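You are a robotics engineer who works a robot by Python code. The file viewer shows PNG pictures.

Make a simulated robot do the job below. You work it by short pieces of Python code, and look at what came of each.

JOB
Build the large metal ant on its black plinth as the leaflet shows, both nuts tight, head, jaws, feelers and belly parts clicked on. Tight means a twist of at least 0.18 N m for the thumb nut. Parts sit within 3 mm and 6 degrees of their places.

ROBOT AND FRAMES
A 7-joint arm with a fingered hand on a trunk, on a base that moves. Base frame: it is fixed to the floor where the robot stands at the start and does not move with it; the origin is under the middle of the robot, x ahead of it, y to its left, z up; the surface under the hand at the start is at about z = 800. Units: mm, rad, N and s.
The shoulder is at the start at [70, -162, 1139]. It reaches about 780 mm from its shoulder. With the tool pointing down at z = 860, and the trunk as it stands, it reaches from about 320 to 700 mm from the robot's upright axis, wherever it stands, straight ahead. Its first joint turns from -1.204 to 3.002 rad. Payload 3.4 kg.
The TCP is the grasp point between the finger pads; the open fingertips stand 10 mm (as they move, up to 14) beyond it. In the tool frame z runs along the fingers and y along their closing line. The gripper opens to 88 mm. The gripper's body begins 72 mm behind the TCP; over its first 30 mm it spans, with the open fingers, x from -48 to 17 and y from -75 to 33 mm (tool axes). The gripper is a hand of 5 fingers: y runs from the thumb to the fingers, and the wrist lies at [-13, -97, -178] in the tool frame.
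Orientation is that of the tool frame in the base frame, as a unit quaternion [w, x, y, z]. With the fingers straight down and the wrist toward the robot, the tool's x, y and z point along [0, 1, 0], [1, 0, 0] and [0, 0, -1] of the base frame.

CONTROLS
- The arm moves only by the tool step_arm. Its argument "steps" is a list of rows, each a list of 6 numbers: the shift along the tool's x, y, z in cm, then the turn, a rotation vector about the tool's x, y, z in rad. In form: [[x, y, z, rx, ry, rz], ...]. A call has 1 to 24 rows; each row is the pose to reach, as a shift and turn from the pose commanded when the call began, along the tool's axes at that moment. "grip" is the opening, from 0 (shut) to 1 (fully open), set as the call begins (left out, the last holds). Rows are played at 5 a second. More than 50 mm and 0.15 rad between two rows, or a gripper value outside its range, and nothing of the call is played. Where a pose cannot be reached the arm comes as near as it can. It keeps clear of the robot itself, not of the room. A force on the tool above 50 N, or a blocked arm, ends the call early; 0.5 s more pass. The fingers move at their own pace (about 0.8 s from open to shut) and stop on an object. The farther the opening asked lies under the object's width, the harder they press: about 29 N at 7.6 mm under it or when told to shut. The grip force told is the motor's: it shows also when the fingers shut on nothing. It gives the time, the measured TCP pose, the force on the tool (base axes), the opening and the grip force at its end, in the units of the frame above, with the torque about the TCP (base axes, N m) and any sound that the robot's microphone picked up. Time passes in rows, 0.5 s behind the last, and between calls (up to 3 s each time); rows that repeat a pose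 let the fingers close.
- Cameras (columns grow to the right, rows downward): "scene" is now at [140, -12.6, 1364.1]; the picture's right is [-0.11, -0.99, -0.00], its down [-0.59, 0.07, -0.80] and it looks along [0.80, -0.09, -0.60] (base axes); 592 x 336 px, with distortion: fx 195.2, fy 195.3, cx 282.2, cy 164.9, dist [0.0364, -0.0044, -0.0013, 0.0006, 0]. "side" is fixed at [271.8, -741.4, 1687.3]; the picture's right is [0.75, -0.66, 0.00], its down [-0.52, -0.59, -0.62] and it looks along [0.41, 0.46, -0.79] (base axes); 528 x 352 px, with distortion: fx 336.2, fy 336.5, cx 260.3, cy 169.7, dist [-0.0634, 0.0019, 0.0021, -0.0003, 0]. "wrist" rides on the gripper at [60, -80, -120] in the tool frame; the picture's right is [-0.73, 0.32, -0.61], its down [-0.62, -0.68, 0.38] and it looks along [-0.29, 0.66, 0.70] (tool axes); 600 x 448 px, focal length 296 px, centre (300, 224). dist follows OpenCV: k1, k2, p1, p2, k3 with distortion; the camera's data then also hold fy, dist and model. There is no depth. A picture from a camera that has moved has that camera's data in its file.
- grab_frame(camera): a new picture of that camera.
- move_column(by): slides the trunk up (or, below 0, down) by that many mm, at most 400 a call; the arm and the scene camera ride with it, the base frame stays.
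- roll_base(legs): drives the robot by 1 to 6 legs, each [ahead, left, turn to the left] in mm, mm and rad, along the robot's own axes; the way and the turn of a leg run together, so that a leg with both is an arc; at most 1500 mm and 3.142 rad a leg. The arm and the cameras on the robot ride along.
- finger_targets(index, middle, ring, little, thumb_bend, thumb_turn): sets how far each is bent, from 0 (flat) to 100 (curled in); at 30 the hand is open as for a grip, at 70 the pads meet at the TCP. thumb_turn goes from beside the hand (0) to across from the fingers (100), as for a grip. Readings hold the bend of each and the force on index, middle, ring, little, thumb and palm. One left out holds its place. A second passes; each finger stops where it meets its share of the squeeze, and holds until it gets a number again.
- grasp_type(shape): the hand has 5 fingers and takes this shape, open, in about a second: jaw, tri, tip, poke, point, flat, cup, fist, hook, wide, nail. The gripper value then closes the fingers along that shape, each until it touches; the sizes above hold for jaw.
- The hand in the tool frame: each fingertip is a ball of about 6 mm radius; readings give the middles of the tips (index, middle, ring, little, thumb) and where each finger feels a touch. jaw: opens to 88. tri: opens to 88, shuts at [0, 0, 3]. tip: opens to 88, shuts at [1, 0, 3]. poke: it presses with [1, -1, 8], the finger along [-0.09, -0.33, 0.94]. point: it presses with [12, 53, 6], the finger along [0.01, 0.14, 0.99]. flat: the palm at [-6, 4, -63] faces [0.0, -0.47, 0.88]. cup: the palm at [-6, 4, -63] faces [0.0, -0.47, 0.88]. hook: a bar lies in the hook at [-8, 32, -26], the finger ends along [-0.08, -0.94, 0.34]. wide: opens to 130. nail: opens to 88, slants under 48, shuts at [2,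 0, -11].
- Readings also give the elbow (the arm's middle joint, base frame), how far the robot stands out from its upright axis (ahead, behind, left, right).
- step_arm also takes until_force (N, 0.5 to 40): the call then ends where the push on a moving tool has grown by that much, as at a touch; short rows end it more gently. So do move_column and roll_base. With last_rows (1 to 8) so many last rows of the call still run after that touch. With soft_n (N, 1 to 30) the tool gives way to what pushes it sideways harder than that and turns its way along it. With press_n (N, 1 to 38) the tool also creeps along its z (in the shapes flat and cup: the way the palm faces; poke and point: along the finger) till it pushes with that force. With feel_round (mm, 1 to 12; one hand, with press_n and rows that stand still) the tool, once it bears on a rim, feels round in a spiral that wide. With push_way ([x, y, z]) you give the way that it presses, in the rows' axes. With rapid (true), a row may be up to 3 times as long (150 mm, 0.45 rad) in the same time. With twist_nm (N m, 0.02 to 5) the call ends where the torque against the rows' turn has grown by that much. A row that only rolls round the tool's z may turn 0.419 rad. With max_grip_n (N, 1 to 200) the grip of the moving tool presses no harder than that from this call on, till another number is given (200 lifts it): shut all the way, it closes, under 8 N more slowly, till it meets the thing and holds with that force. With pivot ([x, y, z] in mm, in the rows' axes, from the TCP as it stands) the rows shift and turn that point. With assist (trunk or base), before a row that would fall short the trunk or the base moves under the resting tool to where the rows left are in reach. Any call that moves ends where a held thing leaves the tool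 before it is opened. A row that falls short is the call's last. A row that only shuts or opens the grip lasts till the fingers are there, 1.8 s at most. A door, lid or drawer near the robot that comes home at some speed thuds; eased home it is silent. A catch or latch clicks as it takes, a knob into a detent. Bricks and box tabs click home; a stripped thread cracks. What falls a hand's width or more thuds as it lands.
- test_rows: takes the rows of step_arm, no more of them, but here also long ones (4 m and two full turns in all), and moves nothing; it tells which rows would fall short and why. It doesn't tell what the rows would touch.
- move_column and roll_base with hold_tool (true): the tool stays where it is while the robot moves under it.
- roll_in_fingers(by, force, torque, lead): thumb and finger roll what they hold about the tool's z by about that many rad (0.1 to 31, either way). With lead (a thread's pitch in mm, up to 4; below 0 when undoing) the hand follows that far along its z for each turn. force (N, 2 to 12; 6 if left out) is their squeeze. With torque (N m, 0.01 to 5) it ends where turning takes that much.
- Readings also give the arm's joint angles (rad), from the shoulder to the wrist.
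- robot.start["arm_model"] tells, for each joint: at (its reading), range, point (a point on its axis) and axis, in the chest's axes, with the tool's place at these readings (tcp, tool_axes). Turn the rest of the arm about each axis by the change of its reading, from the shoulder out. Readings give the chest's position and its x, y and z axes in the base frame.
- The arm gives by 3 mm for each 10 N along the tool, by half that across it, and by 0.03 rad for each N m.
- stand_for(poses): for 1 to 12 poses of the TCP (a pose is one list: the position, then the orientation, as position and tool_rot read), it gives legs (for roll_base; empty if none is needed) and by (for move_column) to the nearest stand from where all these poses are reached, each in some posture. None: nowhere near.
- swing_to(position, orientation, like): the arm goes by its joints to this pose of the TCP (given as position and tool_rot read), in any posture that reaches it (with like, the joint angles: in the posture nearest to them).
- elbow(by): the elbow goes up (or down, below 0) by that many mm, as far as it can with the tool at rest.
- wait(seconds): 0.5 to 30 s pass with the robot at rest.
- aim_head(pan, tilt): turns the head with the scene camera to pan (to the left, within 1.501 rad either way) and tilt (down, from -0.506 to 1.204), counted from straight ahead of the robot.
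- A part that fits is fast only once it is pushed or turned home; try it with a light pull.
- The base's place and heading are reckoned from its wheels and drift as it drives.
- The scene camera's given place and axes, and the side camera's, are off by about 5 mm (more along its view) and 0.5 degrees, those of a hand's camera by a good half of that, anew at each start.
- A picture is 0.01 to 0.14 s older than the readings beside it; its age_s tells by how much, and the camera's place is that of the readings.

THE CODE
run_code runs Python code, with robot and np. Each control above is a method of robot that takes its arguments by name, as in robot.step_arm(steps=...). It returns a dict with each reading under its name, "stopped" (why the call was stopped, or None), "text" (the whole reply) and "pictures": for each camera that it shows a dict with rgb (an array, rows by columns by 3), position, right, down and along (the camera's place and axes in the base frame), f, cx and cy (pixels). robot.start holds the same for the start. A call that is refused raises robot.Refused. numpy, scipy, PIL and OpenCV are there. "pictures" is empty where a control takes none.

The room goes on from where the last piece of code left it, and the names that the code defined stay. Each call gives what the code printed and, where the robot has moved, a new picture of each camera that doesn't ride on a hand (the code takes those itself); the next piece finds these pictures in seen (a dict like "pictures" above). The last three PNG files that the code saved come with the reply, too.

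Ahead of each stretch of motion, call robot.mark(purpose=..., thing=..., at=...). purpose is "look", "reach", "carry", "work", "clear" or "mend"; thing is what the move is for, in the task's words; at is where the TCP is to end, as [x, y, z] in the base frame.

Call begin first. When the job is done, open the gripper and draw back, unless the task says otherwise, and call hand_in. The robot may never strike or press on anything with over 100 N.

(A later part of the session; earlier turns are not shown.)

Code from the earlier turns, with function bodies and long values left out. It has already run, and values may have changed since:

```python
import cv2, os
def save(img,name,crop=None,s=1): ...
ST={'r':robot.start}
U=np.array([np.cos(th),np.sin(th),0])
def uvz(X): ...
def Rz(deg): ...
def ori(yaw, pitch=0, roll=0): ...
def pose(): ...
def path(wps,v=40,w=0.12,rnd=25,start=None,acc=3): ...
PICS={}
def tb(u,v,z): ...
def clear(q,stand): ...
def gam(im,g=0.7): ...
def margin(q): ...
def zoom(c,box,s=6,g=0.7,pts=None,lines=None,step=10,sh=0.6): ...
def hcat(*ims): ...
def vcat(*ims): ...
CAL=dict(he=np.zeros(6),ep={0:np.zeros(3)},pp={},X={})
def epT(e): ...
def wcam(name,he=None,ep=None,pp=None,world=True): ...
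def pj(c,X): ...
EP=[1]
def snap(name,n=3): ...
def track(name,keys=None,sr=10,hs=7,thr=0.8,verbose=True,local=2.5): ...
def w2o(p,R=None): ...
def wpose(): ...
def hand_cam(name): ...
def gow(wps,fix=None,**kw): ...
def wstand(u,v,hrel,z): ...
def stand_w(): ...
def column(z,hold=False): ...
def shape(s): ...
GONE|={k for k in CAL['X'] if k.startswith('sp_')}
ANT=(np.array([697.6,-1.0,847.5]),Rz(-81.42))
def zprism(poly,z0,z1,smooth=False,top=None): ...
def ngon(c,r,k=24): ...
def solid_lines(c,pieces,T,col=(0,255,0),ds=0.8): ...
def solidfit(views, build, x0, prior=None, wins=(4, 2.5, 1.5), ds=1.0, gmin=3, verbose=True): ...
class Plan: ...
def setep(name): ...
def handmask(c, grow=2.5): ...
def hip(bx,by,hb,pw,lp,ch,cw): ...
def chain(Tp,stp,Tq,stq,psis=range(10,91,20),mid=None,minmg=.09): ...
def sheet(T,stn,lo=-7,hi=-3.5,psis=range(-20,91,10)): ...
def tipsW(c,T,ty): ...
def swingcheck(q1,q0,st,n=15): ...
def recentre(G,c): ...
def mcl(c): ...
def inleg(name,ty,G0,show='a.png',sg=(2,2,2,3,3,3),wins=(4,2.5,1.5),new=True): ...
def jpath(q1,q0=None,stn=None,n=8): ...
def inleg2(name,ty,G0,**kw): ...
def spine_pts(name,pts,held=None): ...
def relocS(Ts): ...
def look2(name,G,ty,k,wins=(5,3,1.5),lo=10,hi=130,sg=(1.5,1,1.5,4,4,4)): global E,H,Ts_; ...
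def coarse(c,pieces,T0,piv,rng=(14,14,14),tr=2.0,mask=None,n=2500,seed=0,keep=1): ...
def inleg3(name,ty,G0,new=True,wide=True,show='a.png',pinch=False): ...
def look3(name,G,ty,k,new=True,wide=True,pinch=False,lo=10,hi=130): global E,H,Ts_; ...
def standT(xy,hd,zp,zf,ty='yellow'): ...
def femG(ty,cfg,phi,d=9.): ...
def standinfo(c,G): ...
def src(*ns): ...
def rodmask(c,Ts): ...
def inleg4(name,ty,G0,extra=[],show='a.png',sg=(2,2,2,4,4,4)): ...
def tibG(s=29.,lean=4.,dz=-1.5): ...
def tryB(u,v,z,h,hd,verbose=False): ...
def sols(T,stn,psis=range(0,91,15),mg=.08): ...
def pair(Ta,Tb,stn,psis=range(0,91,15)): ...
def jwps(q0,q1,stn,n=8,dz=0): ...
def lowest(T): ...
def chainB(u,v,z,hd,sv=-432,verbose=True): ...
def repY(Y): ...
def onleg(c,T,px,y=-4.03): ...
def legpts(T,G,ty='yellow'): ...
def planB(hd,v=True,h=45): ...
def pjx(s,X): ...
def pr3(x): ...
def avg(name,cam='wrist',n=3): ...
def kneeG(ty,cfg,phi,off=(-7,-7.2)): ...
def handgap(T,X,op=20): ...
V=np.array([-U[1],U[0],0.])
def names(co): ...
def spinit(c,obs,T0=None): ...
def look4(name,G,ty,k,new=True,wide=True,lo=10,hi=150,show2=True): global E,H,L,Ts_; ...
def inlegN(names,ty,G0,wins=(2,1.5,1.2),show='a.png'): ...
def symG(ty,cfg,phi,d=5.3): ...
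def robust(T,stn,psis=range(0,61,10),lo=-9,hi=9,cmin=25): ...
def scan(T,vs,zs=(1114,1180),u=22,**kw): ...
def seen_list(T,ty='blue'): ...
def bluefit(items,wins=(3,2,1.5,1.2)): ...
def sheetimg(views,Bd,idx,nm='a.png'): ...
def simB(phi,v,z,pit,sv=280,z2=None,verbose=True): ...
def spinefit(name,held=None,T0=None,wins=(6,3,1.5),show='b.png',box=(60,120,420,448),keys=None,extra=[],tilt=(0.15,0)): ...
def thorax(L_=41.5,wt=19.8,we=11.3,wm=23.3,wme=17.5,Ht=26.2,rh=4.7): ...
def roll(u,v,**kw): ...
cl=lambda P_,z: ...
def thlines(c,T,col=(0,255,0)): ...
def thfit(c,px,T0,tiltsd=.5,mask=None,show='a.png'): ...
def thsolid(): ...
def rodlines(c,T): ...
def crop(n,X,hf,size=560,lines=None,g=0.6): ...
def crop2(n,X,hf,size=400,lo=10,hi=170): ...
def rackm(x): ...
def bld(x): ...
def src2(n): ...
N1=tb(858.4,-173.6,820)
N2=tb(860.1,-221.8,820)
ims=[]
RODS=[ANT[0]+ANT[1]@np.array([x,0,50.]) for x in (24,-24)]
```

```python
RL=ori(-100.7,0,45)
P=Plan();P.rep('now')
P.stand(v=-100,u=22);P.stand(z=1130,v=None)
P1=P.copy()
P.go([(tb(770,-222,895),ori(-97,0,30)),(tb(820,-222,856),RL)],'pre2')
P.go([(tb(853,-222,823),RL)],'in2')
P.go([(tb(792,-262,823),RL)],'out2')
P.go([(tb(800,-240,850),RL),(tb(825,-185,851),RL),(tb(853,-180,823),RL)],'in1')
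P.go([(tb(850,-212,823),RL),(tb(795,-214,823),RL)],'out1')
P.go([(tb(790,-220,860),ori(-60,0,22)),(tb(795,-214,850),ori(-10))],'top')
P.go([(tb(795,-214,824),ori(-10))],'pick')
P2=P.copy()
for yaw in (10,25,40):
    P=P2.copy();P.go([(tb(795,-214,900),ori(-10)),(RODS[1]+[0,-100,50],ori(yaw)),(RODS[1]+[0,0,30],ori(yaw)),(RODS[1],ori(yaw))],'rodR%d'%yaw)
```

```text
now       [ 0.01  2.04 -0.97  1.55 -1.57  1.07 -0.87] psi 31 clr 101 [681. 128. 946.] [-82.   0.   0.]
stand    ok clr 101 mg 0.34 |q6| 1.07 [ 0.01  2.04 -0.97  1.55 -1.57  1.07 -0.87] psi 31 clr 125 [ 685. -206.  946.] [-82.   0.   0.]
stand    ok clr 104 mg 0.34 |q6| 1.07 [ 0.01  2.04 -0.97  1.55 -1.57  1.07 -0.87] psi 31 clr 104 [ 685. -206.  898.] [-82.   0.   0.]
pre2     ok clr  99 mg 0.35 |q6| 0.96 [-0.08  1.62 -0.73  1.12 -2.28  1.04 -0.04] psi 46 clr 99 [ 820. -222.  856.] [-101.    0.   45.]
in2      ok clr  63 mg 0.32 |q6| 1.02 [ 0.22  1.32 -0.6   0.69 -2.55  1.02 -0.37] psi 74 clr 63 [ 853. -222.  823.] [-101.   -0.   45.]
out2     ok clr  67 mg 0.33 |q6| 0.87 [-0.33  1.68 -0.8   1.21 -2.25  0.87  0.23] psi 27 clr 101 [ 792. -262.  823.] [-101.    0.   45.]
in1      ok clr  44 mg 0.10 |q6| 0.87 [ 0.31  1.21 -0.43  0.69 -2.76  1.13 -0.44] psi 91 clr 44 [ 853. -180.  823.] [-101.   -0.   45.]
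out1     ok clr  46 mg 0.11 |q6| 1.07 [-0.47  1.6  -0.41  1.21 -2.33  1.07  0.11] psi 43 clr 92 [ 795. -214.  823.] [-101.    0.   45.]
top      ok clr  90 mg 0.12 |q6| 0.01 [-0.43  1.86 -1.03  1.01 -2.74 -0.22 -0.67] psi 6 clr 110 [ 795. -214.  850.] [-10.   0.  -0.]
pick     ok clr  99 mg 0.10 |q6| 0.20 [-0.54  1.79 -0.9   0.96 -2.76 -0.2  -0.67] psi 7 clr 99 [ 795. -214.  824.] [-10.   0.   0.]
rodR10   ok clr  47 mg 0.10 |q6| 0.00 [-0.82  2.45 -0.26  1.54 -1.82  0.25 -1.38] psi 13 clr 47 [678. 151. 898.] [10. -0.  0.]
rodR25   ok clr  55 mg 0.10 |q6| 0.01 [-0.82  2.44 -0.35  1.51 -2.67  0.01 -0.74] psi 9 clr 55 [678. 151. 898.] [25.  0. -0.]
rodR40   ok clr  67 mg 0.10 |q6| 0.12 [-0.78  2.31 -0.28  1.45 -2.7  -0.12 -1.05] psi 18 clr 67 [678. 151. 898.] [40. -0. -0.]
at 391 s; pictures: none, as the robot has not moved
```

```python
def seq(P,quiet=True):
    o=[]
    for l,w in (('pre2',[(tb(770,-222,895),ori(-97,0,30)),(tb(820,-222,856),RL)]),('in2',[(tb(853,-222,823),RL)]),('out2',[(tb(792,-262,823),RL)]),
                ('in1',[(tb(800,-240,850),RL),(tb(825,-185,851),RL),(tb(853,-180,823),RL)]),('out1',[(tb(850,-212,823),RL),(tb(795,-214,823),RL)]),
                ('top',[(tb(790,-220,860),ori(-60,0,22)),(tb(795,-214,850),ori(-10))]),('pick',[(tb(795,-214,824),ori(-10))]),
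                ('rod',[(tb(795,-214,900),ori(-10)),(RODS[1]+[0,-100,50],ori(10)),(RODS[1]+[0,0,30],ori(10)),(RODS[1],ori(10))])):
        P.go(w,l,quiet=quiet);o.append([P.o[:,0].all(),P.o[:,1].min(),P.o[:,2].min()])
    return np.array(o,float)
for v in (-150,-110):
  for z in (1100,1130,1160):
    for ps in (None,15,0):
        import io,contextlib
        with contextlib.redirect_stdout(io.StringIO()):
            P=Plan();P.stand(v=v,u=22);P.stand(z=z,hold=True)
            if ps is not None: P.elbow(ps)
        o=seq(P);print(v,z,ps,o[:,0].all(),o[:,1].round(),o[:,2].round(2),P.q)
```

```text
-150 1100 None False [116. 102. 104.  56.  61.  94. 100.  40.] [0.2  0.1  0.12 0.02 0.02 0.31 0.37 0.02] [-0.85  2.47 -0.1   1.4  -1.44  0.4  -1.78]
-150 1100 15 False [ 63.  60.  90.  56.  61.  94. 100.  40.] [0.14 0.02 0.04 0.02 0.02 0.31 0.37 0.02] [-0.85  2.47 -0.1   1.4  -1.44  0.4  -1.78]
-150 1100 0 False [ 49.  57.  90.  56.  61.  94. 100.  40.] [0.1  0.02 0.04 0.02 0.02 0.31 0.37 0.02] [-0.85  2.47 -0.1   1.4  -1.44  0.4  -1.78]
-150 1130 None True [121.  89.  93.  62.  64. 120. 153.  44.] [0.12 0.1  0.12 0.1  0.11 0.15 0.54 0.1 ] [-0.94  2.47 -0.09  1.39 -1.54  0.35 -1.65]
-150 1130 15 False [ 80.  89. 108.  79.  85.  90. 115.  44.] [0.1  0.02 0.03 0.02 0.02 0.04 0.3  0.02] [-0.94  2.47 -0.09  1.39 -1.54  0.35 -1.65]
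-150 1130 0 False [ 68.  89. 108.  79.  85.  90. 115.  44.] [0.1  0.02 0.03 0.02 0.02 0.04 0.3  0.02] [-0.94  2.47 -0.09  1.39 -1.54  0.35 -1.65]
-150 1160 None True [122.  67.  74.  29.  32. 115. 156.  46.] [0.15 0.1  0.12 0.07 0.08 0.18 0.57 0.1 ] [-1.03  2.47 -0.07  1.36 -1.66  0.32 -1.51]
-150 1160 15 False [ 99. 107. 121.  96. 104. 109. 121.  46.] [0.02 0.02 0.02 0.02 0.02 0.03 0.1  0.1 ] [-1.03  2.47 -0.07  1.36 -1.66  0.32 -1.51]
-150 1160 0 False [ 84. 107. 121.  96. 104. 109. 121.  46.] [0.02 0.02 0.02 0.02 0.02 0.03 0.1  0.1 ] [-1.03  2.47 -0.07  1.36 -1.66  0.32 -1.51]
-110 1100 None False [101.  81.  84.  53.  46.  79.  95.  43.] [0.26 0.29 0.3  0.02 0.02 0.25 0.22 0.02] [-0.75  2.47 -0.26  1.53 -1.55  0.29 -1.65]
-110 1100 15 False [54. 43. 71. 52. 46. 79. 95. 43.] [0.26 0.02 0.06 0.02 0.02 0.25 0.22 0.02] [-0.75  2.47 -0.26  1.53 -1.55  0.29 -1.65]
-110 1100 0 False [36. 36. 71. 52. 46. 79. 95. 43.] [0.1  0.02 0.06 0.02 0.02 0.25 0.22 0.02] [-0.75  2.47 -0.26  1.53 -1.55  0.29 -1.65]
-110 1130 None True [105.  69.  73.  49.  50.  99. 101.  46.] [0.3  0.26 0.27 0.1  0.11 0.29 0.25 0.1 ] [-0.85  2.46 -0.24  1.51 -1.75  0.26 -1.44]
-110 1130 15 False [ 70.  67.  85.  59.  63. 103. 149.  36.] [0.17 0.02 0.1  0.02 0.02 0.1  0.11 0.1 ] [-1.05  1.9   0.67  1.51 -2.05  0.9  -1.82]
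-110 1130 0 False [ 58.  62.  84.  59.  63. 103. 149.  36.] [0.1  0.02 0.1  0.02 0.02 0.1  0.11 0.1 ] [-1.05  1.9   0.67  1.51 -2.05  0.9  -1.82]
-110 1160 None True [103.  49.  55.  26.  28. 100. 104.  50.] [0.32 0.2  0.22 0.1  0.11 0.29 0.18 0.1 ] [-0.94  2.44 -0.19  1.48 -1.95  0.26 -1.24]
-110 1160 15 False [ 88.  86.  89.  81.  85.  98. 147.  47.] [0.02 0.02 0.02 0.02 0.02 0.04 0.13 0.1 ] [-1.05  1.98  0.49  1.48 -2.06  0.75 -1.7 ]
-110 1160 0 False [ 76.  86.  89.  81.  85.  98. 147.  47.] [0.02 0.02 0.02 0.02 0.02 0.04 0.13 0.1 ] [-1.05  1.98  0.49  1.48 -2.06  0.75 -1.7 ]
at 391 s; pictures: none, as the robot has not moved
```

```python
robot.mark(purpose='reach',thing='thumb nut under the rack',at=[float(a) for a in w2o(tb(853,-222,823))])
roll(22,-110)
shape('tip')
print(ST['r']['bend'])
column(1125)
c=snap('N1');save(cv2.resize(gam(c['rgb'],0.7),None,fx=2.2,fy=2.2,interpolation=cv2.INTER_CUBIC),'a.png')
```

```text
t 394.0 F [-0.5, -0.4, 0.0] T [-0.01, -0.03, 0.01] w 94.6 ff 0.0 [0.1, 0.0, 0.1, 0.0, 0.1, 0.0] q [0.014, 2.039, -0.972, 1.552, -1.571, 1.07, -0.873]
stand uv [  22.41  -96.52 1179.5 ] hrel 65.30287787596745 elbow [415.9, -288.9, 1298.8]
   world [ 644.28 -321.57  943.2 ] [ 692.78 -196.36  943.2 ] [-81.71   0.12   0.11] stand [  26.1   -90.08   66.37 1179.5 ]
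   corrected stand [  26.1   -96.23   66.37 1179.5 ]
tip 83.1 [[0.9, 48.9, 2.2], [-8.7, -3.4, -35.4], [-20.9, -5.1, -50.1], [-32.3, -6.3, -54.6], [0.5, -49.1, 0.5]]
[30.0, 90.0, 98.0, 99.0, 34.0, 97.0]
t 396.2 F [-0.1, -0.6, 0.2] T [-0.02, -0.01, 0.03] w 83.0 ff 0.0 [0.0, 0.1, 0.0, 0.1, 0.0, 0.1] q [0.014, 2.035, -0.972, 1.548, -1.574, 1.07, -0.873]
   world [ 642.02 -326.63  888.9 ] [-81.71   0.12   0.11] chest 1126.5
at 396 s; pictures: scene, side, a.png
```

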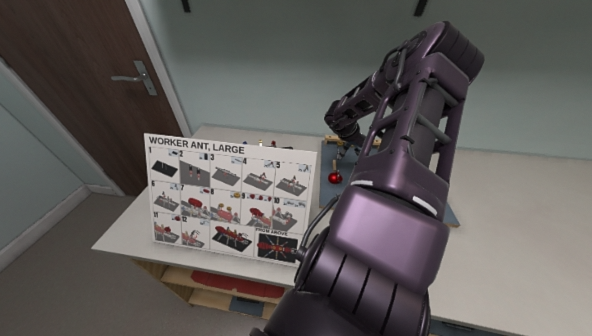

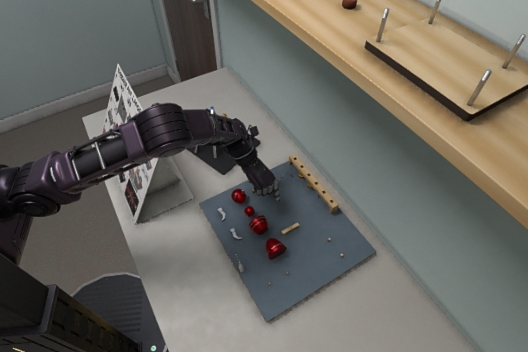

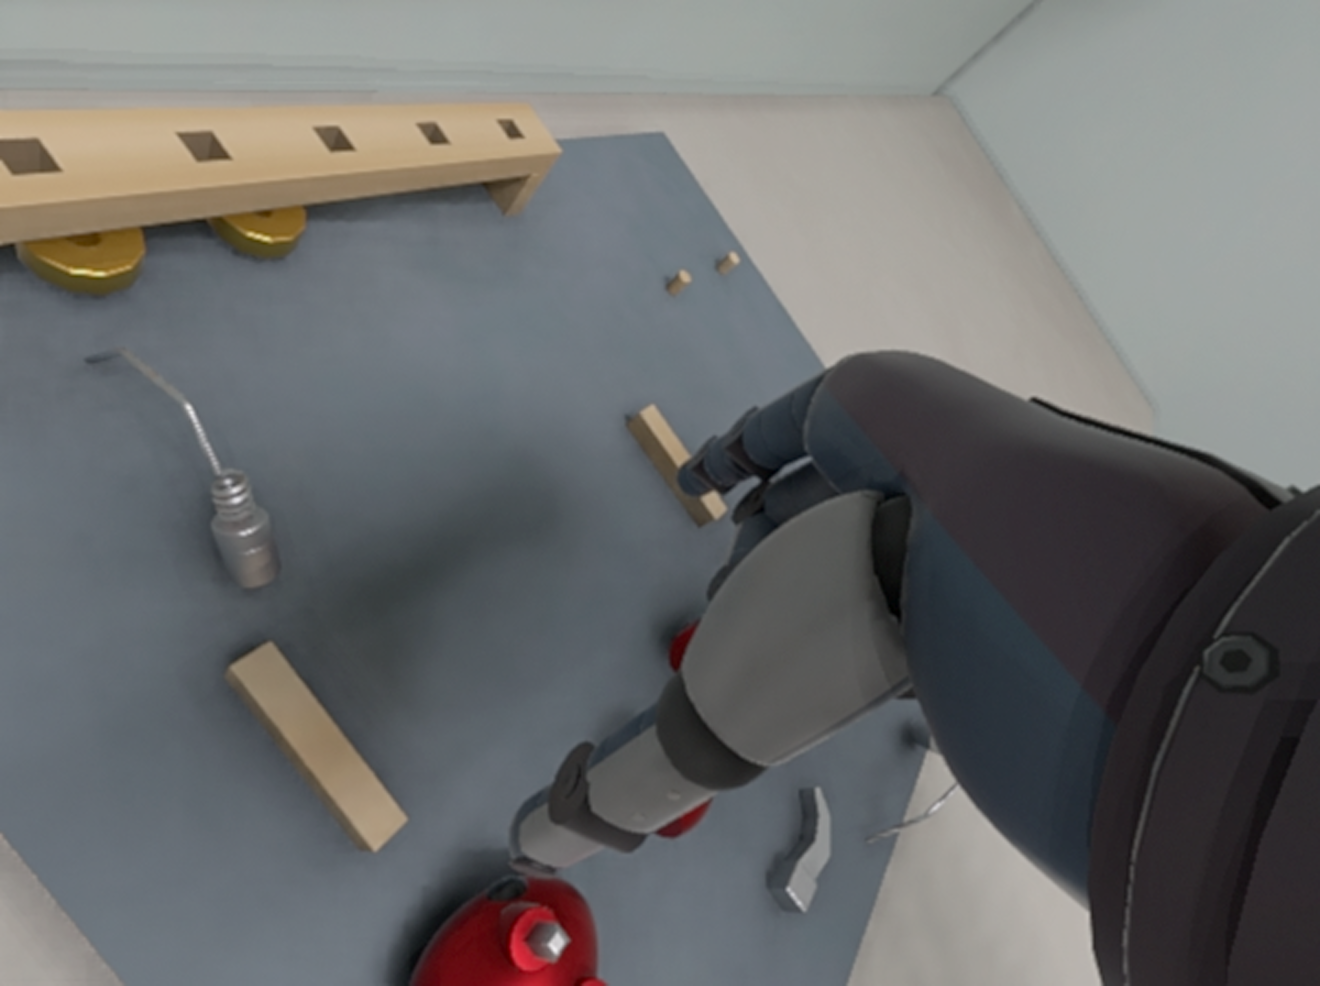

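```python
src('track');src('setep');src('solidfit');src('fit1');src('zprism');src('ngon');src('solid_lines');src('ptfit');src('edgefit')
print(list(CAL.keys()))
```

```text
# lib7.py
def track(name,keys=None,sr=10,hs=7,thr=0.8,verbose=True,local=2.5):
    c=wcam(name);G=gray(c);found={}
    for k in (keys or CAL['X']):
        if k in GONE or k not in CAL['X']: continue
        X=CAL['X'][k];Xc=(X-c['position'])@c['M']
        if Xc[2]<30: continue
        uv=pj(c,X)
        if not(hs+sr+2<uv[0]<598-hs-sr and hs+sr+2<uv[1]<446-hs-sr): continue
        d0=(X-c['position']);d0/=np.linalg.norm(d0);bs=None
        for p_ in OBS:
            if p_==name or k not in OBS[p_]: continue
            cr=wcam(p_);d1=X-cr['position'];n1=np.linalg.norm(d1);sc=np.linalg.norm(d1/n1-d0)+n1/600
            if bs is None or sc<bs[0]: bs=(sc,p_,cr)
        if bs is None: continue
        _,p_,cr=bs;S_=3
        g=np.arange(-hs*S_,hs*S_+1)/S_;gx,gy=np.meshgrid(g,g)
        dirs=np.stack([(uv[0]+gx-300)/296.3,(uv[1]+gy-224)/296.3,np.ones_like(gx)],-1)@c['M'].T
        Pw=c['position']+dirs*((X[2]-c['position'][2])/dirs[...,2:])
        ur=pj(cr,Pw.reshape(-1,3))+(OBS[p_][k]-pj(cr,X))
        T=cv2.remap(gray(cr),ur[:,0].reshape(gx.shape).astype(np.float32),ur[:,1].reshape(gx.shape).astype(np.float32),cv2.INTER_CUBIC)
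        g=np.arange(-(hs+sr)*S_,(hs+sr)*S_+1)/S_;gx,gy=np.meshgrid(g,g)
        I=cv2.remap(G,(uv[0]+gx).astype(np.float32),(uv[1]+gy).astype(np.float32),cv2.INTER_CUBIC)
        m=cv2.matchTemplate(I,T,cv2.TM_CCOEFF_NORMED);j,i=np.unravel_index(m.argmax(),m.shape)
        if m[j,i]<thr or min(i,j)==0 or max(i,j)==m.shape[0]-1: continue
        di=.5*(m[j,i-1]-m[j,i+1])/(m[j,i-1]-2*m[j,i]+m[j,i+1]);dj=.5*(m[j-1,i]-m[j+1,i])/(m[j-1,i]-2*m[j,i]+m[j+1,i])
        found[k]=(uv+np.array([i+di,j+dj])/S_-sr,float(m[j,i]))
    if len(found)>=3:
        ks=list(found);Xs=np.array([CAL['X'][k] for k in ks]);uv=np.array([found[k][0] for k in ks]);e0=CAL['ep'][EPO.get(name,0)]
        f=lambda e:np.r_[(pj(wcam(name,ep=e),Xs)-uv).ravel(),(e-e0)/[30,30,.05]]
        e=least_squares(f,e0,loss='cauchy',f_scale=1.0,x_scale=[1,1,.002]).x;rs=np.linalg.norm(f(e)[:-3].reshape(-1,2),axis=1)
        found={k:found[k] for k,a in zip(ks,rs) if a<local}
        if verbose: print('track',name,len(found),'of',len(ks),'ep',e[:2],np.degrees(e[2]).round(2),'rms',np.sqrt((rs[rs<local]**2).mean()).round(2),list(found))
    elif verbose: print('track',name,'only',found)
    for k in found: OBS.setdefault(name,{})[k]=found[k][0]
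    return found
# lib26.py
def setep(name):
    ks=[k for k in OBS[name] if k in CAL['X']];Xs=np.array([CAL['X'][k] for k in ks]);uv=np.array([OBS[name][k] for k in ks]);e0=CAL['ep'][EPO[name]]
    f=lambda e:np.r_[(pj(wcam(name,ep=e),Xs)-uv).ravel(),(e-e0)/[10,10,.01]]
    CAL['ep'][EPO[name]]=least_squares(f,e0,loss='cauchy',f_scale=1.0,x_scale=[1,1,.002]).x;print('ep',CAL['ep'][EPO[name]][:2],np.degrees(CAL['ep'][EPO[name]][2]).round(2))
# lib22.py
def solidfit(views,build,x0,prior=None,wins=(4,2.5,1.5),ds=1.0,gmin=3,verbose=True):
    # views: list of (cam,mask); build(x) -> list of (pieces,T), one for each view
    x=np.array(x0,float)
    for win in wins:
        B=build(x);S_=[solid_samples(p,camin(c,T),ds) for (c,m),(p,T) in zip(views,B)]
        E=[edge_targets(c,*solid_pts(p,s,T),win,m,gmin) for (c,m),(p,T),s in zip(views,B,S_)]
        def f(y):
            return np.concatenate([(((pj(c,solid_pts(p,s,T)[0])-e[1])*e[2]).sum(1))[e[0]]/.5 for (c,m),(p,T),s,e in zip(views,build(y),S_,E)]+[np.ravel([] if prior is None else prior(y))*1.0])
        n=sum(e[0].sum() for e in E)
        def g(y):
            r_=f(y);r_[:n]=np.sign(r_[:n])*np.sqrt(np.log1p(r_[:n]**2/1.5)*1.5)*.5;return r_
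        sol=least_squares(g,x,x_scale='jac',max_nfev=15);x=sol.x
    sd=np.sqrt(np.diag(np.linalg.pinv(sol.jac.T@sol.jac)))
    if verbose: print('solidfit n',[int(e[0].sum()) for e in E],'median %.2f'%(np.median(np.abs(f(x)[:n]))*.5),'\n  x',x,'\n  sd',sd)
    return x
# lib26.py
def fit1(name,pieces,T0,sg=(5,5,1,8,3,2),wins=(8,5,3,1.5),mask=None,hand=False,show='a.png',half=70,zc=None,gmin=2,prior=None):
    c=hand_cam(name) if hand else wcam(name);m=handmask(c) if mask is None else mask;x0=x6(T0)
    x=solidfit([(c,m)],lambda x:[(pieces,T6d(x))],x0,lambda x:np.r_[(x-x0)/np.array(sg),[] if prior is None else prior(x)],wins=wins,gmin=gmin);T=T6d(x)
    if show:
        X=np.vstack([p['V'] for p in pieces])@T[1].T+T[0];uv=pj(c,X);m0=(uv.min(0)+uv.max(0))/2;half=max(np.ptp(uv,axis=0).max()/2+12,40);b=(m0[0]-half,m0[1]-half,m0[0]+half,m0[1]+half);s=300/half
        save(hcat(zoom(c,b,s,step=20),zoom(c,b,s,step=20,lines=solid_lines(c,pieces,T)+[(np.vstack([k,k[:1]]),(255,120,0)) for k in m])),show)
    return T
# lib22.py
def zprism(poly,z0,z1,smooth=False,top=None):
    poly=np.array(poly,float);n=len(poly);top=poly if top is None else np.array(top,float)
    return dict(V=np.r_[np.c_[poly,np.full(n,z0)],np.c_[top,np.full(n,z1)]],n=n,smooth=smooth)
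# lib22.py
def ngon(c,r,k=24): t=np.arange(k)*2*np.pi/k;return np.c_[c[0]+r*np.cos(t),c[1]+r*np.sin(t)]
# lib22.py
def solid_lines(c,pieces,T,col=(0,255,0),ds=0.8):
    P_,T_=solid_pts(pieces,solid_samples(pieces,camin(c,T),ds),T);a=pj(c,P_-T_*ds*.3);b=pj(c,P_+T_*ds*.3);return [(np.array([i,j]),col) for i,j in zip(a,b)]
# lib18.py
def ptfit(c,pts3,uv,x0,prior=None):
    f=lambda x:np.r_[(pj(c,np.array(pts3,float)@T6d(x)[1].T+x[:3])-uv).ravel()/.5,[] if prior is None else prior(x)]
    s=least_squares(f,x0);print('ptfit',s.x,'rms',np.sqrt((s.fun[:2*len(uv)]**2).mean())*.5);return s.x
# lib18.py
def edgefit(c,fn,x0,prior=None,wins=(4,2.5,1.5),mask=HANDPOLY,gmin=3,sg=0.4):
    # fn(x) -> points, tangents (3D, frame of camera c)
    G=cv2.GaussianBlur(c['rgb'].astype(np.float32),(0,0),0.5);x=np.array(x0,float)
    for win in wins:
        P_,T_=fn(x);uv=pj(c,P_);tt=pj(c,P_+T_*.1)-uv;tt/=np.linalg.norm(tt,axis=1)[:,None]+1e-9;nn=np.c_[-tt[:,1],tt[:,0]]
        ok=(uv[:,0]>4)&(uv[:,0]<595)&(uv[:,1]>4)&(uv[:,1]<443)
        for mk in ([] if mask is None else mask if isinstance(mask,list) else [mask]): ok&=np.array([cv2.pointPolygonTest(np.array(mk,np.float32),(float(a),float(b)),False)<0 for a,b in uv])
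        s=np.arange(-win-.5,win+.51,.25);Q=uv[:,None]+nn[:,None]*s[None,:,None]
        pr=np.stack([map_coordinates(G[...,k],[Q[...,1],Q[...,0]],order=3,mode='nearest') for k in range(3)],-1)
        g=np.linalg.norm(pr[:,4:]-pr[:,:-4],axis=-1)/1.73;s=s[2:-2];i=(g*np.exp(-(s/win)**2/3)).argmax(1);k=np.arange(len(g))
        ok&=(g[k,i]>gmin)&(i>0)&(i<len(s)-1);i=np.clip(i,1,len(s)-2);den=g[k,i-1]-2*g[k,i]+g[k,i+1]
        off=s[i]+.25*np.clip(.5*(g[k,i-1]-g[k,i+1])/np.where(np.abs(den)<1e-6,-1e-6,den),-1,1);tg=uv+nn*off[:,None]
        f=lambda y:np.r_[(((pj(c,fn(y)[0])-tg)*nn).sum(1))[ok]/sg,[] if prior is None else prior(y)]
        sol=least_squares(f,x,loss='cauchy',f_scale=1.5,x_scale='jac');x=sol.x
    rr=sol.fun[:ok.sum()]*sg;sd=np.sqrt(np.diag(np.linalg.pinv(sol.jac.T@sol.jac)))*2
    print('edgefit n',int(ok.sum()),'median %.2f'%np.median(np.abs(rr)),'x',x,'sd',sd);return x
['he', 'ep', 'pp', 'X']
at 396 s; pictures: none, as the robot has not moved
```

```python
f=track('N1',sr=14);
if len(f)>=3: setep('N1');f=track('N1',sr=5);setep('N1')
print(stand_w(),uvz(wpose()[0]))
TR=Rz(-10.7)
def nutP(r=13.2,h=11.,ch=1.0):
    return [zprism(ngon((0,0),r,24),0,h-ch,smooth=True),zprism(ngon((0,0),r-ch,24),h-.01,h,smooth=True)]
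RACK=[zprism([(846.7,-338),(871,-338),(871,-107),(846.7,-107)],841,852.6)]
c=wcam('N1')
L=solid_lines(c,RACK,(np.zeros(3),TR))
for u,v in ((858.4,-173.6),(860.1,-221.8)): L+=solid_lines(c,nutP(),(tb(u,v,814.6),TR))
save(zoom(c,(0,30,280,180),5,lines=L,step=20),'a.png')
print({k:uvz(x).round(1) for k,x in CAL['X'].items() if k not in GONE})
```

```text
track N1 13 of 16 ep [ 8.78 10.21] 1.46 rms 0.96 ['rack_h3', 'rack_h4', 'pinF', 'st1a', 'st1b', 'st1c', 'j2a', 'j2t', 'st2a', 'st2b', 'st2c', 'rack_h5', 'rack_h6']
ep [ 8.76 10.26] 1.44
track N1 13 of 13 ep [ 8.75 10.22] 1.45 rms 0.93 ['rack_h3', 'rack_h4', 'pinF', 'st1a', 'st1b', 'st1c', 'j2a', 'j2t', 'st2a', 'st2b', 'st2c', 'rack_h5', 'rack_h6']
ep [ 8.75 10.22] 1.45
[  29.86 -101.45   66.75 1126.5 ] [ 695.93 -202.45  888.9 ]
{'rack_h1': array([ 857.9, -127.2,  853.1]), 'rack_h2': array([ 858.2, -165.2,  853.1]), 'rack_h3': array([ 858.5, -203.3,  853.1]), 'rack_h4': array([ 858.8, -241.4,  853.1]), 'pinF': array([ 649.2, -153.4,  857.9]), 'pinN': array([ 627.4, -153.8,  857.9]), 'st1a': array([ 741.7, -143.1,  826.5]), 'st1b': array([ 741.5, -153.5,  826.7]), 'st1c': array([ 685.7, -153.4,  828. ]), 'trayFL': array([887.7, -98. , 810.5]), 'rackFL': array([ 871.6, -107.6,  851.5]), 'rackNL': array([ 852.9, -106.1,  844.3]), 'nut1': array([ 856.8, -174.3,  827.7]), 'nut2': array([ 858.9, -222.3,  827.8]), 'bA1': array([ 695.3, -201.1,  833.8]), 'bA2': array([ 696.1, -213.8,  840.9]), 'rA1': array([ 781. , -119.6,  838.2]), 'rA2': array([ 784.6, -135.2,  837.5]), 'rA3': array([ 770.4, -137.7,  830.5]), 'rA4': array([ 764.8, -121.7,  833.6]), 'j1a': array([ 573.7, -153.2,  825.4]), 'j1b': array([ 563.6, -153.1,  819.6]), 'j1t': array([ 557. , -193.9,  824.2]), 'j2a': array([ 574.5, -233.6,  824.3]), 'j2b': array([ 564.7, -234.3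,  816.6]), 'j2t': array([ 579.7, -274. ,  824.5]), 'st2a': array([ 741.8, -313.2,  827.5]), 'st2b': array([ 742.7, -323.6,  827.1]), 'st2c': array([ 686.5, -323.9,  827. ]), 'rod1b': array([677.4, 150.9, 810.4]), 'rod2b': array([692.8, 105.7, 810.7]), 'rack_h5': array([ 859.1, -279.4,  853.1]), 'rack_h6': array([ 859.4, -317.5,  853.1]), 'rod1t': array([677.3, 150.8, 894.1]), 'rod2t': array([693.1, 105.6, 894.1])}
at 396 s; pictures: a.png
```

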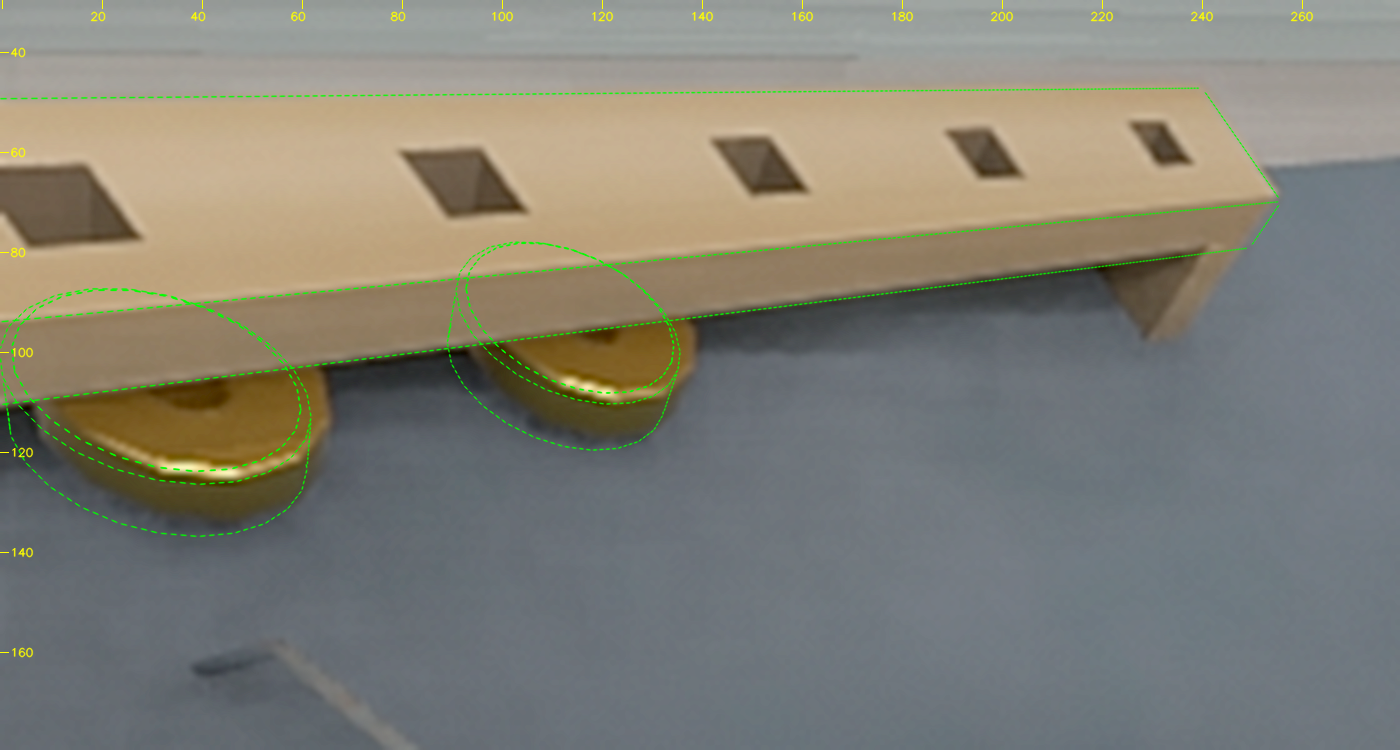

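```python
names=['N1','G3b','G3c','B4','R5']
cs=[wcam(n) for n in names]
def nutP2(r,z0,z1,ch=1.0):
    return [zprism(ngon((0,0),r,24),z0,z1,smooth=True)]
def scene(x,i):
    r,z0,z1,u1,v1,u2,v2,ru,rz0,rz1,rw,rs=x[:12]
    P_=[zprism(ngon((u1,v1),r,24),z0,z1,smooth=True),zprism(ngon((u2,v2),r,24),z0,z1,smooth=True),
        zprism([(ru+rs,-337.5),(ru+rs+rw,-337.5),(ru-rs+rw,-107),(ru-rs,-107)],rz0,rz1)]
    d=x[12+3*i:15+3*i]
    return P_,(tb(*d),TR)
x0=np.r_[13,816,824.5,858.4,-175,860,-223.5,846.7,841,852.6,24,0.7,np.zeros(15)]
sg=np.r_[1,2,2,4,4,4,4,2,2,2,1,1,[.3]*3,[1.5]*12]
x=solidfit([(c,handmask(c)) for c in cs],lambda x:[scene(x,i) for i in range(len(cs))],x0,lambda x:(x-x0)/sg,wins=(5,3,2,1.5))
ims=[]
for i,c in enumerate(cs[:4]):
    p=pj(c,(N1+N2)/2);hf=296*48/np.linalg.norm((N1+N2)/2-c['position'])*1.1
    ims.append(zoom(c,(p[0]-hf,p[1]-hf*.7,p[0]+hf,p[1]+hf*.7),340/hf,lines=solid_lines(c,*scene(x,i)),step=20))
save(vcat(hcat(*ims[:2]),hcat(*ims[2:])),'a.png')
```

```text
solidfit n [694, 550, 592, 750, 670] median 0.17 
  x [  12.97  816.18  827.11  857.02 -174.41  858.59 -222.02  846.99  841.25  852.63   24.16    0.88   -0.03   -0.53    0.01    0.22   -0.62    1.94
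   -2.81    0.38   -0.54    0.74   -0.51    0.33    2.26    0.7    -0.26] 
  sd [0.06 0.42 0.4  0.4  0.18 0.41 0.23 0.33 0.35 0.34 0.06 0.06 0.28 0.22 0.27 0.45 0.27 0.37 0.43 0.26 0.38 0.61 0.19 0.43 0.44 0.26 0.5 ]
at 396 s; pictures: a.png
```

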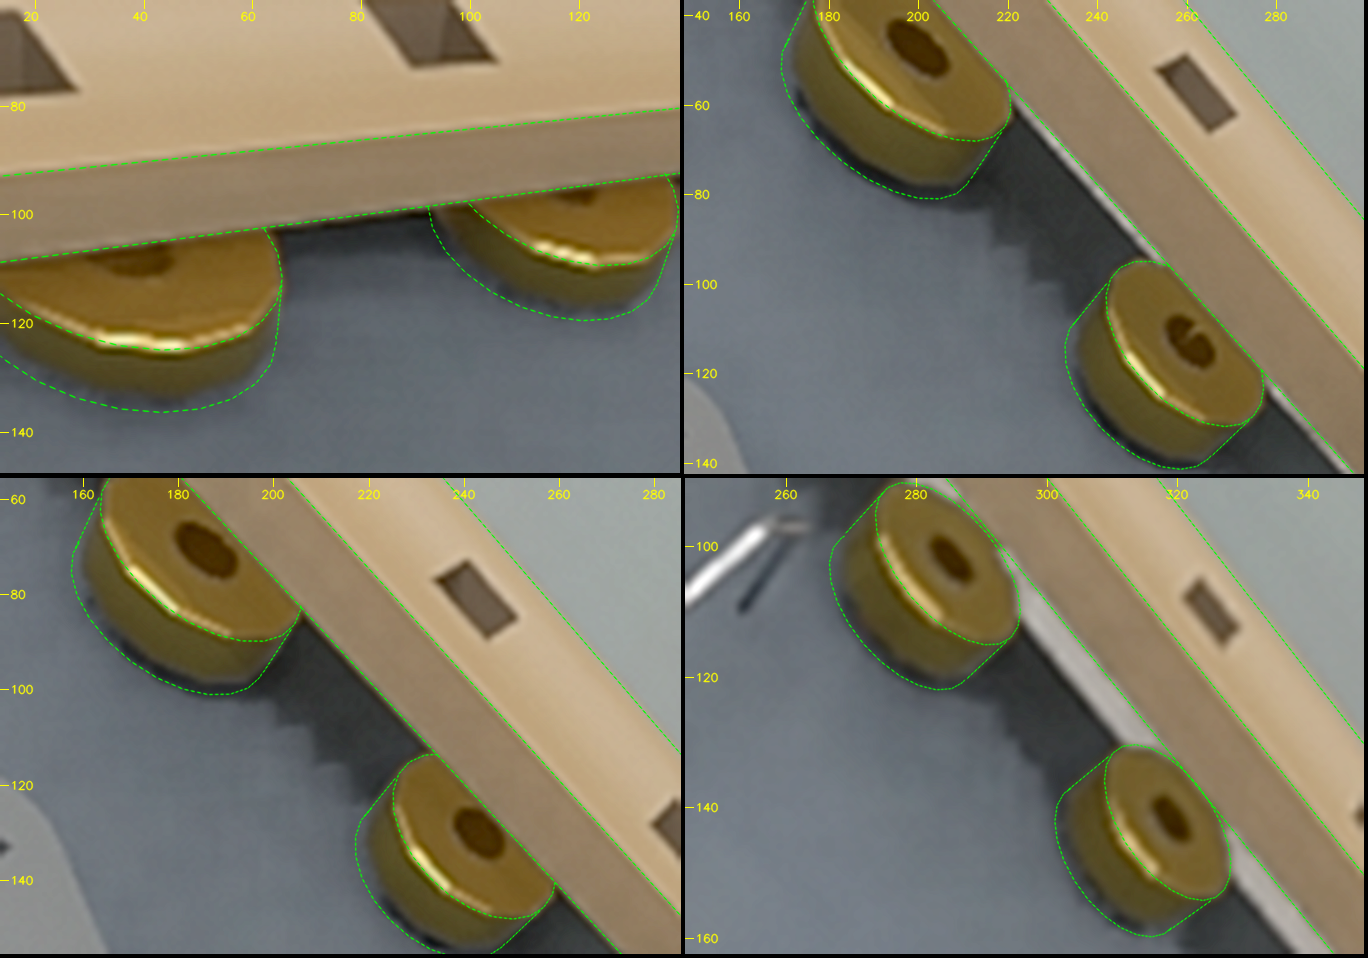

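```python
NU=[tb(857.0,-174.4,822),tb(858.6,-222.0,822)]
ims=[]
for n,k in (('G1',1),('G3b',1),('B4',1),('B3',0),('Y29',1),('Y30',1),('N1',0),('T5',1)):
    c=wcam(n);p=pj(c,NU[k]);hf=max(296*22/np.linalg.norm(NU[k]-c['position'])*1.15,14)
    b=[int(p[0]-hf),int(p[1]-hf),int(p[0]+hf),int(p[1]+hf)];b=[max(a,0) for a in b]
    im=cv2.resize(c['rgb'][b[1]:b[3],b[0]:b[2]],(340,340),interpolation=cv2.INTER_LANCZOS4).astype(float)
    im=np.clip((im-15)/125,0,1)**.8*255;im=np.ascontiguousarray(im.astype(np.uint8));cv2.putText(im,n,(3,15),0,.5,(255,255,0));ims.append(im)
save(vcat(hcat(*ims[:4]),hcat(*ims[4:])),'a.png')
c=PICS['L1'];save(hcat(zoom(c,(165,205,200,240),16),zoom(c,(125,175,170,220),13)),'b.png')
```

```text
at 396 s; pictures: a.png, b.png
```

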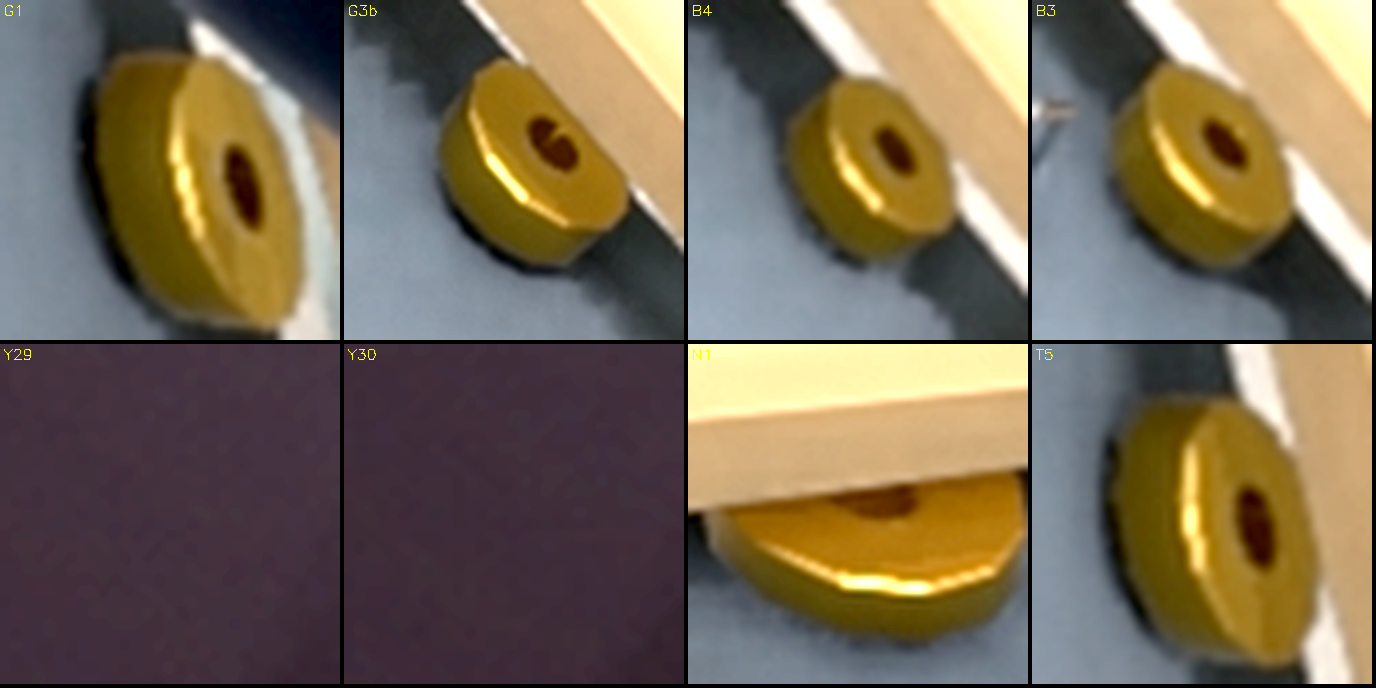

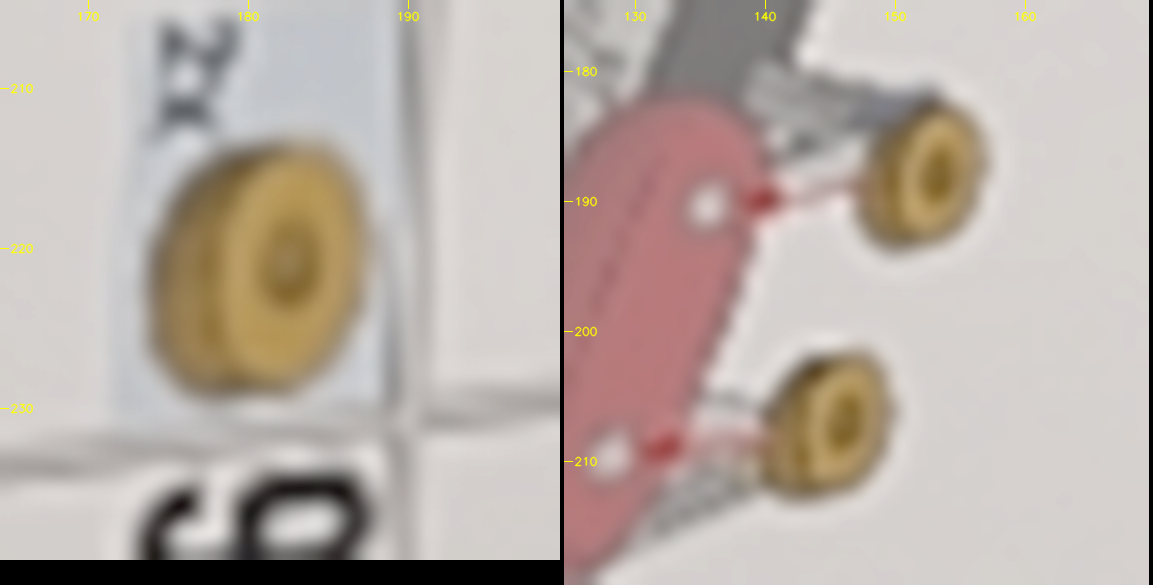

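```python
def tri2(obs):
    A=np.zeros((3,3));b=np.zeros(3)
    for c,uv in obs:
        d=c['M']@np.array([(uv[0]-300)/296.3,(uv[1]-224)/296.3,1]);d/=np.linalg.norm(d);Pm=np.eye(3)-np.outer(d,d);A+=Pm;b+=Pm@c['position']
    X=np.linalg.solve(A,b);return X,[np.linalg.norm(pj(c,X)-uv).round(1) for c,uv in obs]
c1,c2=wcam('N1'),wcam('G3b')
FE1=[]
for a,b in (((88,360),(308,127)),((122,351),(298,55)),((187,403),(218,20)),((226,478),(120,97)),((256,565),(12,222))):
    X,e=tri2([(c1,np.array(a)/2.2-.27),(c2,np.array(b)/2.2-.27)]);FE1.append(X);print(uvz(X).round(1),e)
def handS(w=26):
    y=w/2+6.5
    ch=[[(1,y,3,6.5),(4,y+7,-12,7),(7,max(31,y+10),-25,8),(12,24,-58,10)],[(-5,24,-56,10),(-8,18,-18,8),(-8,-2,-19,7),(-8.7,-3.4,-38,6.5)],
        [(-22,22,-58,10),(-22,14,-22,7.5),(-22,-6,-30,7),(-21,-5,-50,6.5)],[(-38,18,-63,10),(-35,10,-36,7),(-33,-6,-40,6.5),(-32,-6,-55,6)],
        [(0,-y,3,7),(0,-y-10,-18,8.5),(0,-42,-45,11),(0,-35,-72,20)],[(-37,15,-68,11),(-35,-45,-98,13)],[(5,20,-66,13),(-3,-45,-98,20)],[(-15,-45,-110,30),(-13,-97,-178,45)],[(60,-80,-120,18),(40,-85,-150,20)]]
    S=[];lab=[]
    for k,c_ in enumerate(ch):
        c_=np.array(c_,float)
        for a,b in zip(c_[:-1],c_[1:]):
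            for t in np.linspace(0,1,7): S.append(a+(b-a)*t);lab.append(['index','middle','ring','little','thumb','edge','palm','wrist','cam'][k])
    return np.array(S),lab
def chainS(pts,rs):
    S=[]
    for a,b,r in zip(pts[:-1],pts[1:],rs):
        for t in np.linspace(0,1,9): S.append(np.r_[a+(b-a)*t,r])
    return np.array(S)
FS1=chainS(FE1,[1,1,1,8.5])
def gaps(T,w=26,obs={},tray=815.):
    S,lab=handS(w);X=S[:,:3]@T[1].T+T[0];out={}
    d=X[:,2]-S[:,3]-tray;d[:3]=99;d[84:87]=99;i=d.argmin();out['tray']=(round(d[i],1),lab[i])
    Xt=np.c_[X@U,X@V,X[:,2]];du=np.maximum(np.maximum(847-Xt[:,0],Xt[:,0]-871),0);dz=np.maximum(np.maximum(841.2-Xt[:,2],Xt[:,2]-852.6),0);d=np.hypot(du,dz)-S[:,3];i=d.argmin();out['rack']=(round(d[i],1),lab[i])
    for k,O in obs.items():
        d=np.linalg.norm(X[:,None]-O[None,:,:3],axis=2)-S[:,3:]-O[:,3];i=d.min(1).argmin();out[k]=(round(d.min(),1),lab[i])
    return out
for th in (42,45,48):
  for nv in (-222,-174.4):
    R=ori(-100.7,0,th);tip=tb(854,nv,822);T=(tip-R@[.7,0,3],R);print(th,nv,gaps(T,33,{'feeler':FS1}))
```

```text
[ 829.5 -161.9  816. ] [np.float64(1.3), np.float64(1.5)]
[ 816.9 -161.9  840.2] [np.float64(1.8), np.float64(2.3)]
[ 794.6 -162.   852.6] [np.float64(1.6), np.float64(2.4)]
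[ 778.6 -162.5  841.5] [np.float64(0.4), np.float64(0.7)]
[ 761.3 -162.7  820.3] [np.float64(0.6), np.float64(1.3)]
42 -222 {'tray': (np.float64(2.9), 'ring'), 'rack': (np.float64(-4.0), 'index'), 'feeler': (np.float64(12.8), 'thumb')}
42 -174.4 {'tray': (np.float64(2.9), 'ring'), 'rack': (np.float64(-4.0), 'index'), 'feeler': (np.float64(-1.7), 'edge')}
45 -222 {'tray': (np.float64(1.1), 'ring'), 'rack': (np.float64(-2.9), 'index'), 'feeler': (np.float64(11.3), 'thumb')}
45 -174.4 {'tray': (np.float64(1.1), 'ring'), 'rack': (np.float64(-2.9), 'index'), 'feeler': (np.float64(-4.4), 'edge')}
48 -222 {'tray': (np.float64(-0.6), 'ring'), 'rack': (np.float64(-1.9), 'index'), 'feeler': (np.float64(9.8), 'thumb')}
48 -174.4 {'tray': (np.float64(-0.6), 'ring'), 'rack': (np.float64(-1.9), 'index'), 'feeler': (np.float64(-6.3), 'edge')}
at 396 s; pictures: none, as the robot has not moved
```

```python
def handS(w=26):
    y=w/2+6.2
    ch=[[(1,y,3,6.2),(2.8,y+7,-12,6.6),(5.5,max(31,y+10),-25,7.4),(11,24,-58,9)],[(-5,24,-56,9),(-8,18,-18,7.5),(-8,-2,-19,6.6),(-8.7,-3.4,-38,6.2)],
        [(-22,22,-58,9),(-22,14,-22,7.3),(-22,-6,-30,6.6),(-21,-5,-50,6.2)],[(-38,18,-63,9),(-35,10,-36,6.8),(-33,-6,-40,6.3),(-32,-6,-55,6)],
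        [(0,-y,3,6.8),(0,-y-10,-18,8),(0,-42,-45,11),(0,-35,-72,20)],[(-37,15,-68,11),(-35,-45,-98,13)],[(5,20,-66,13),(-3,-45,-98,20)],[(-15,-45,-110,30),(-13,-97,-178,45)],[(60,-80,-120,18),(40,-85,-150,20)]]
    S=[];lab=[]
    for k,c_ in enumerate(ch):
        c_=np.array(c_,float)
        for a,b in zip(c_[:-1],c_[1:]):
            for t in np.linspace(0,1,7): S.append(a+(b-a)*t);lab.append(['index','middle','ring','little','thumb','edge','palm','wrist','cam'][k])
    return np.array(S),lab
OB={'feeler':FS1,'parts':np.array([np.r_[tb(638,-138,835),27],np.r_[tb(649,-153,853),7],np.r_[tb(627,-153,853),7],np.r_[tb(638,-205,832),17],np.r_[tb(638,-262,840),29],np.r_[tb(635,-355,838),30]]),
    'rails':np.r_[chainS([tb(690,-148,821),tb(737,-148,821)],[8]),chainS([tb(690,-318,821),tb(737,-318,821)],[8])]}
def pathgaps(wps,w=33,start=None):
    Re,te=epT(CAL['ep'][EP[0]]);st=pose() if start is None else w2o(*start);pl=path([w2o(a[0],a[1]) for a in wps],start=st,v=10,w=0.05,acc=5);m={}
    for p,R in pl:
        for k,g in gaps((Re@p+te,Re@R),w,OB).items():
            if k not in m or g[0]<m[k][0]: m[k]=(float(g[0]),g[1])
    return m
def tipT(u,v,z,R): return (tb(u,v,z)-R@np.array([.7,0,3]),R)
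RL=ori(-100.3,0,45.5)
W=[(tb(775,-222,893),ori(-96,0,26)),tipT(829,-222,846,RL)]
print(pathgaps(W,60));P=Plan().go(W);P.go([tipT(854,-222,822,RL)])
gow(W,grip=0.42,max_grip_n=5)
c=snap('N2');save(cv2.resize(gam(c['rgb'],0.7),None,fx=2.2,fy=2.2,interpolation=cv2.INTER_CUBIC),'a.png');print(c['r']['fingertips'],c['r']['bend'])
```

```text
{'tray': (25.0, 'ring'), 'rack': (11.3, 'index'), 'feeler': (12.0, 'thumb'), 'parts': (37.4, 'thumb'), 'rails': (53.4, 'thumb')}
go       ok clr  89 mg 0.35 |q6| 0.96 [-0.09  1.62 -0.74  1.13 -2.29  1.03 -0.01] psi 45 clr 89 [ 826. -222.  848.] [-100.   -0.   45.]
go       ok clr  68 mg 0.37 |q6| 1.03 [ 0.09  1.4  -0.63  0.83 -2.47  1.03 -0.25] psi 64 clr 68 [ 851. -222.  824.] [-100.   -0.   46.]
t 398.7 F [0.8, -1.0, 0.0] T [0.02, -0.01, -0.03] w 38.0 ff 0.0 [0.0, 0.0, 0.0, 0.1, 0.0, 0.0] q [-0.089, 1.644, -0.768, 1.152, -2.281, 1.03, 0.019]
   world [ 771.17 -371.1   847.4 ] [-100.69    0.13   45.56] err [ 0.4   0.48 -0.2 ] psi 43 clear 91
[[0.6, 24.3, 2.8], [-8.4, -4.6, -40.3], [-21.0, -6.1, -46.1], [-29.6, -5.9, -51.7], [0.0, -25.5, 2.3]] [53.0, 93.0, 95.0, 96.0, 53.0, 100.0]
at 399 s; pictures: scene, side, a.png
```

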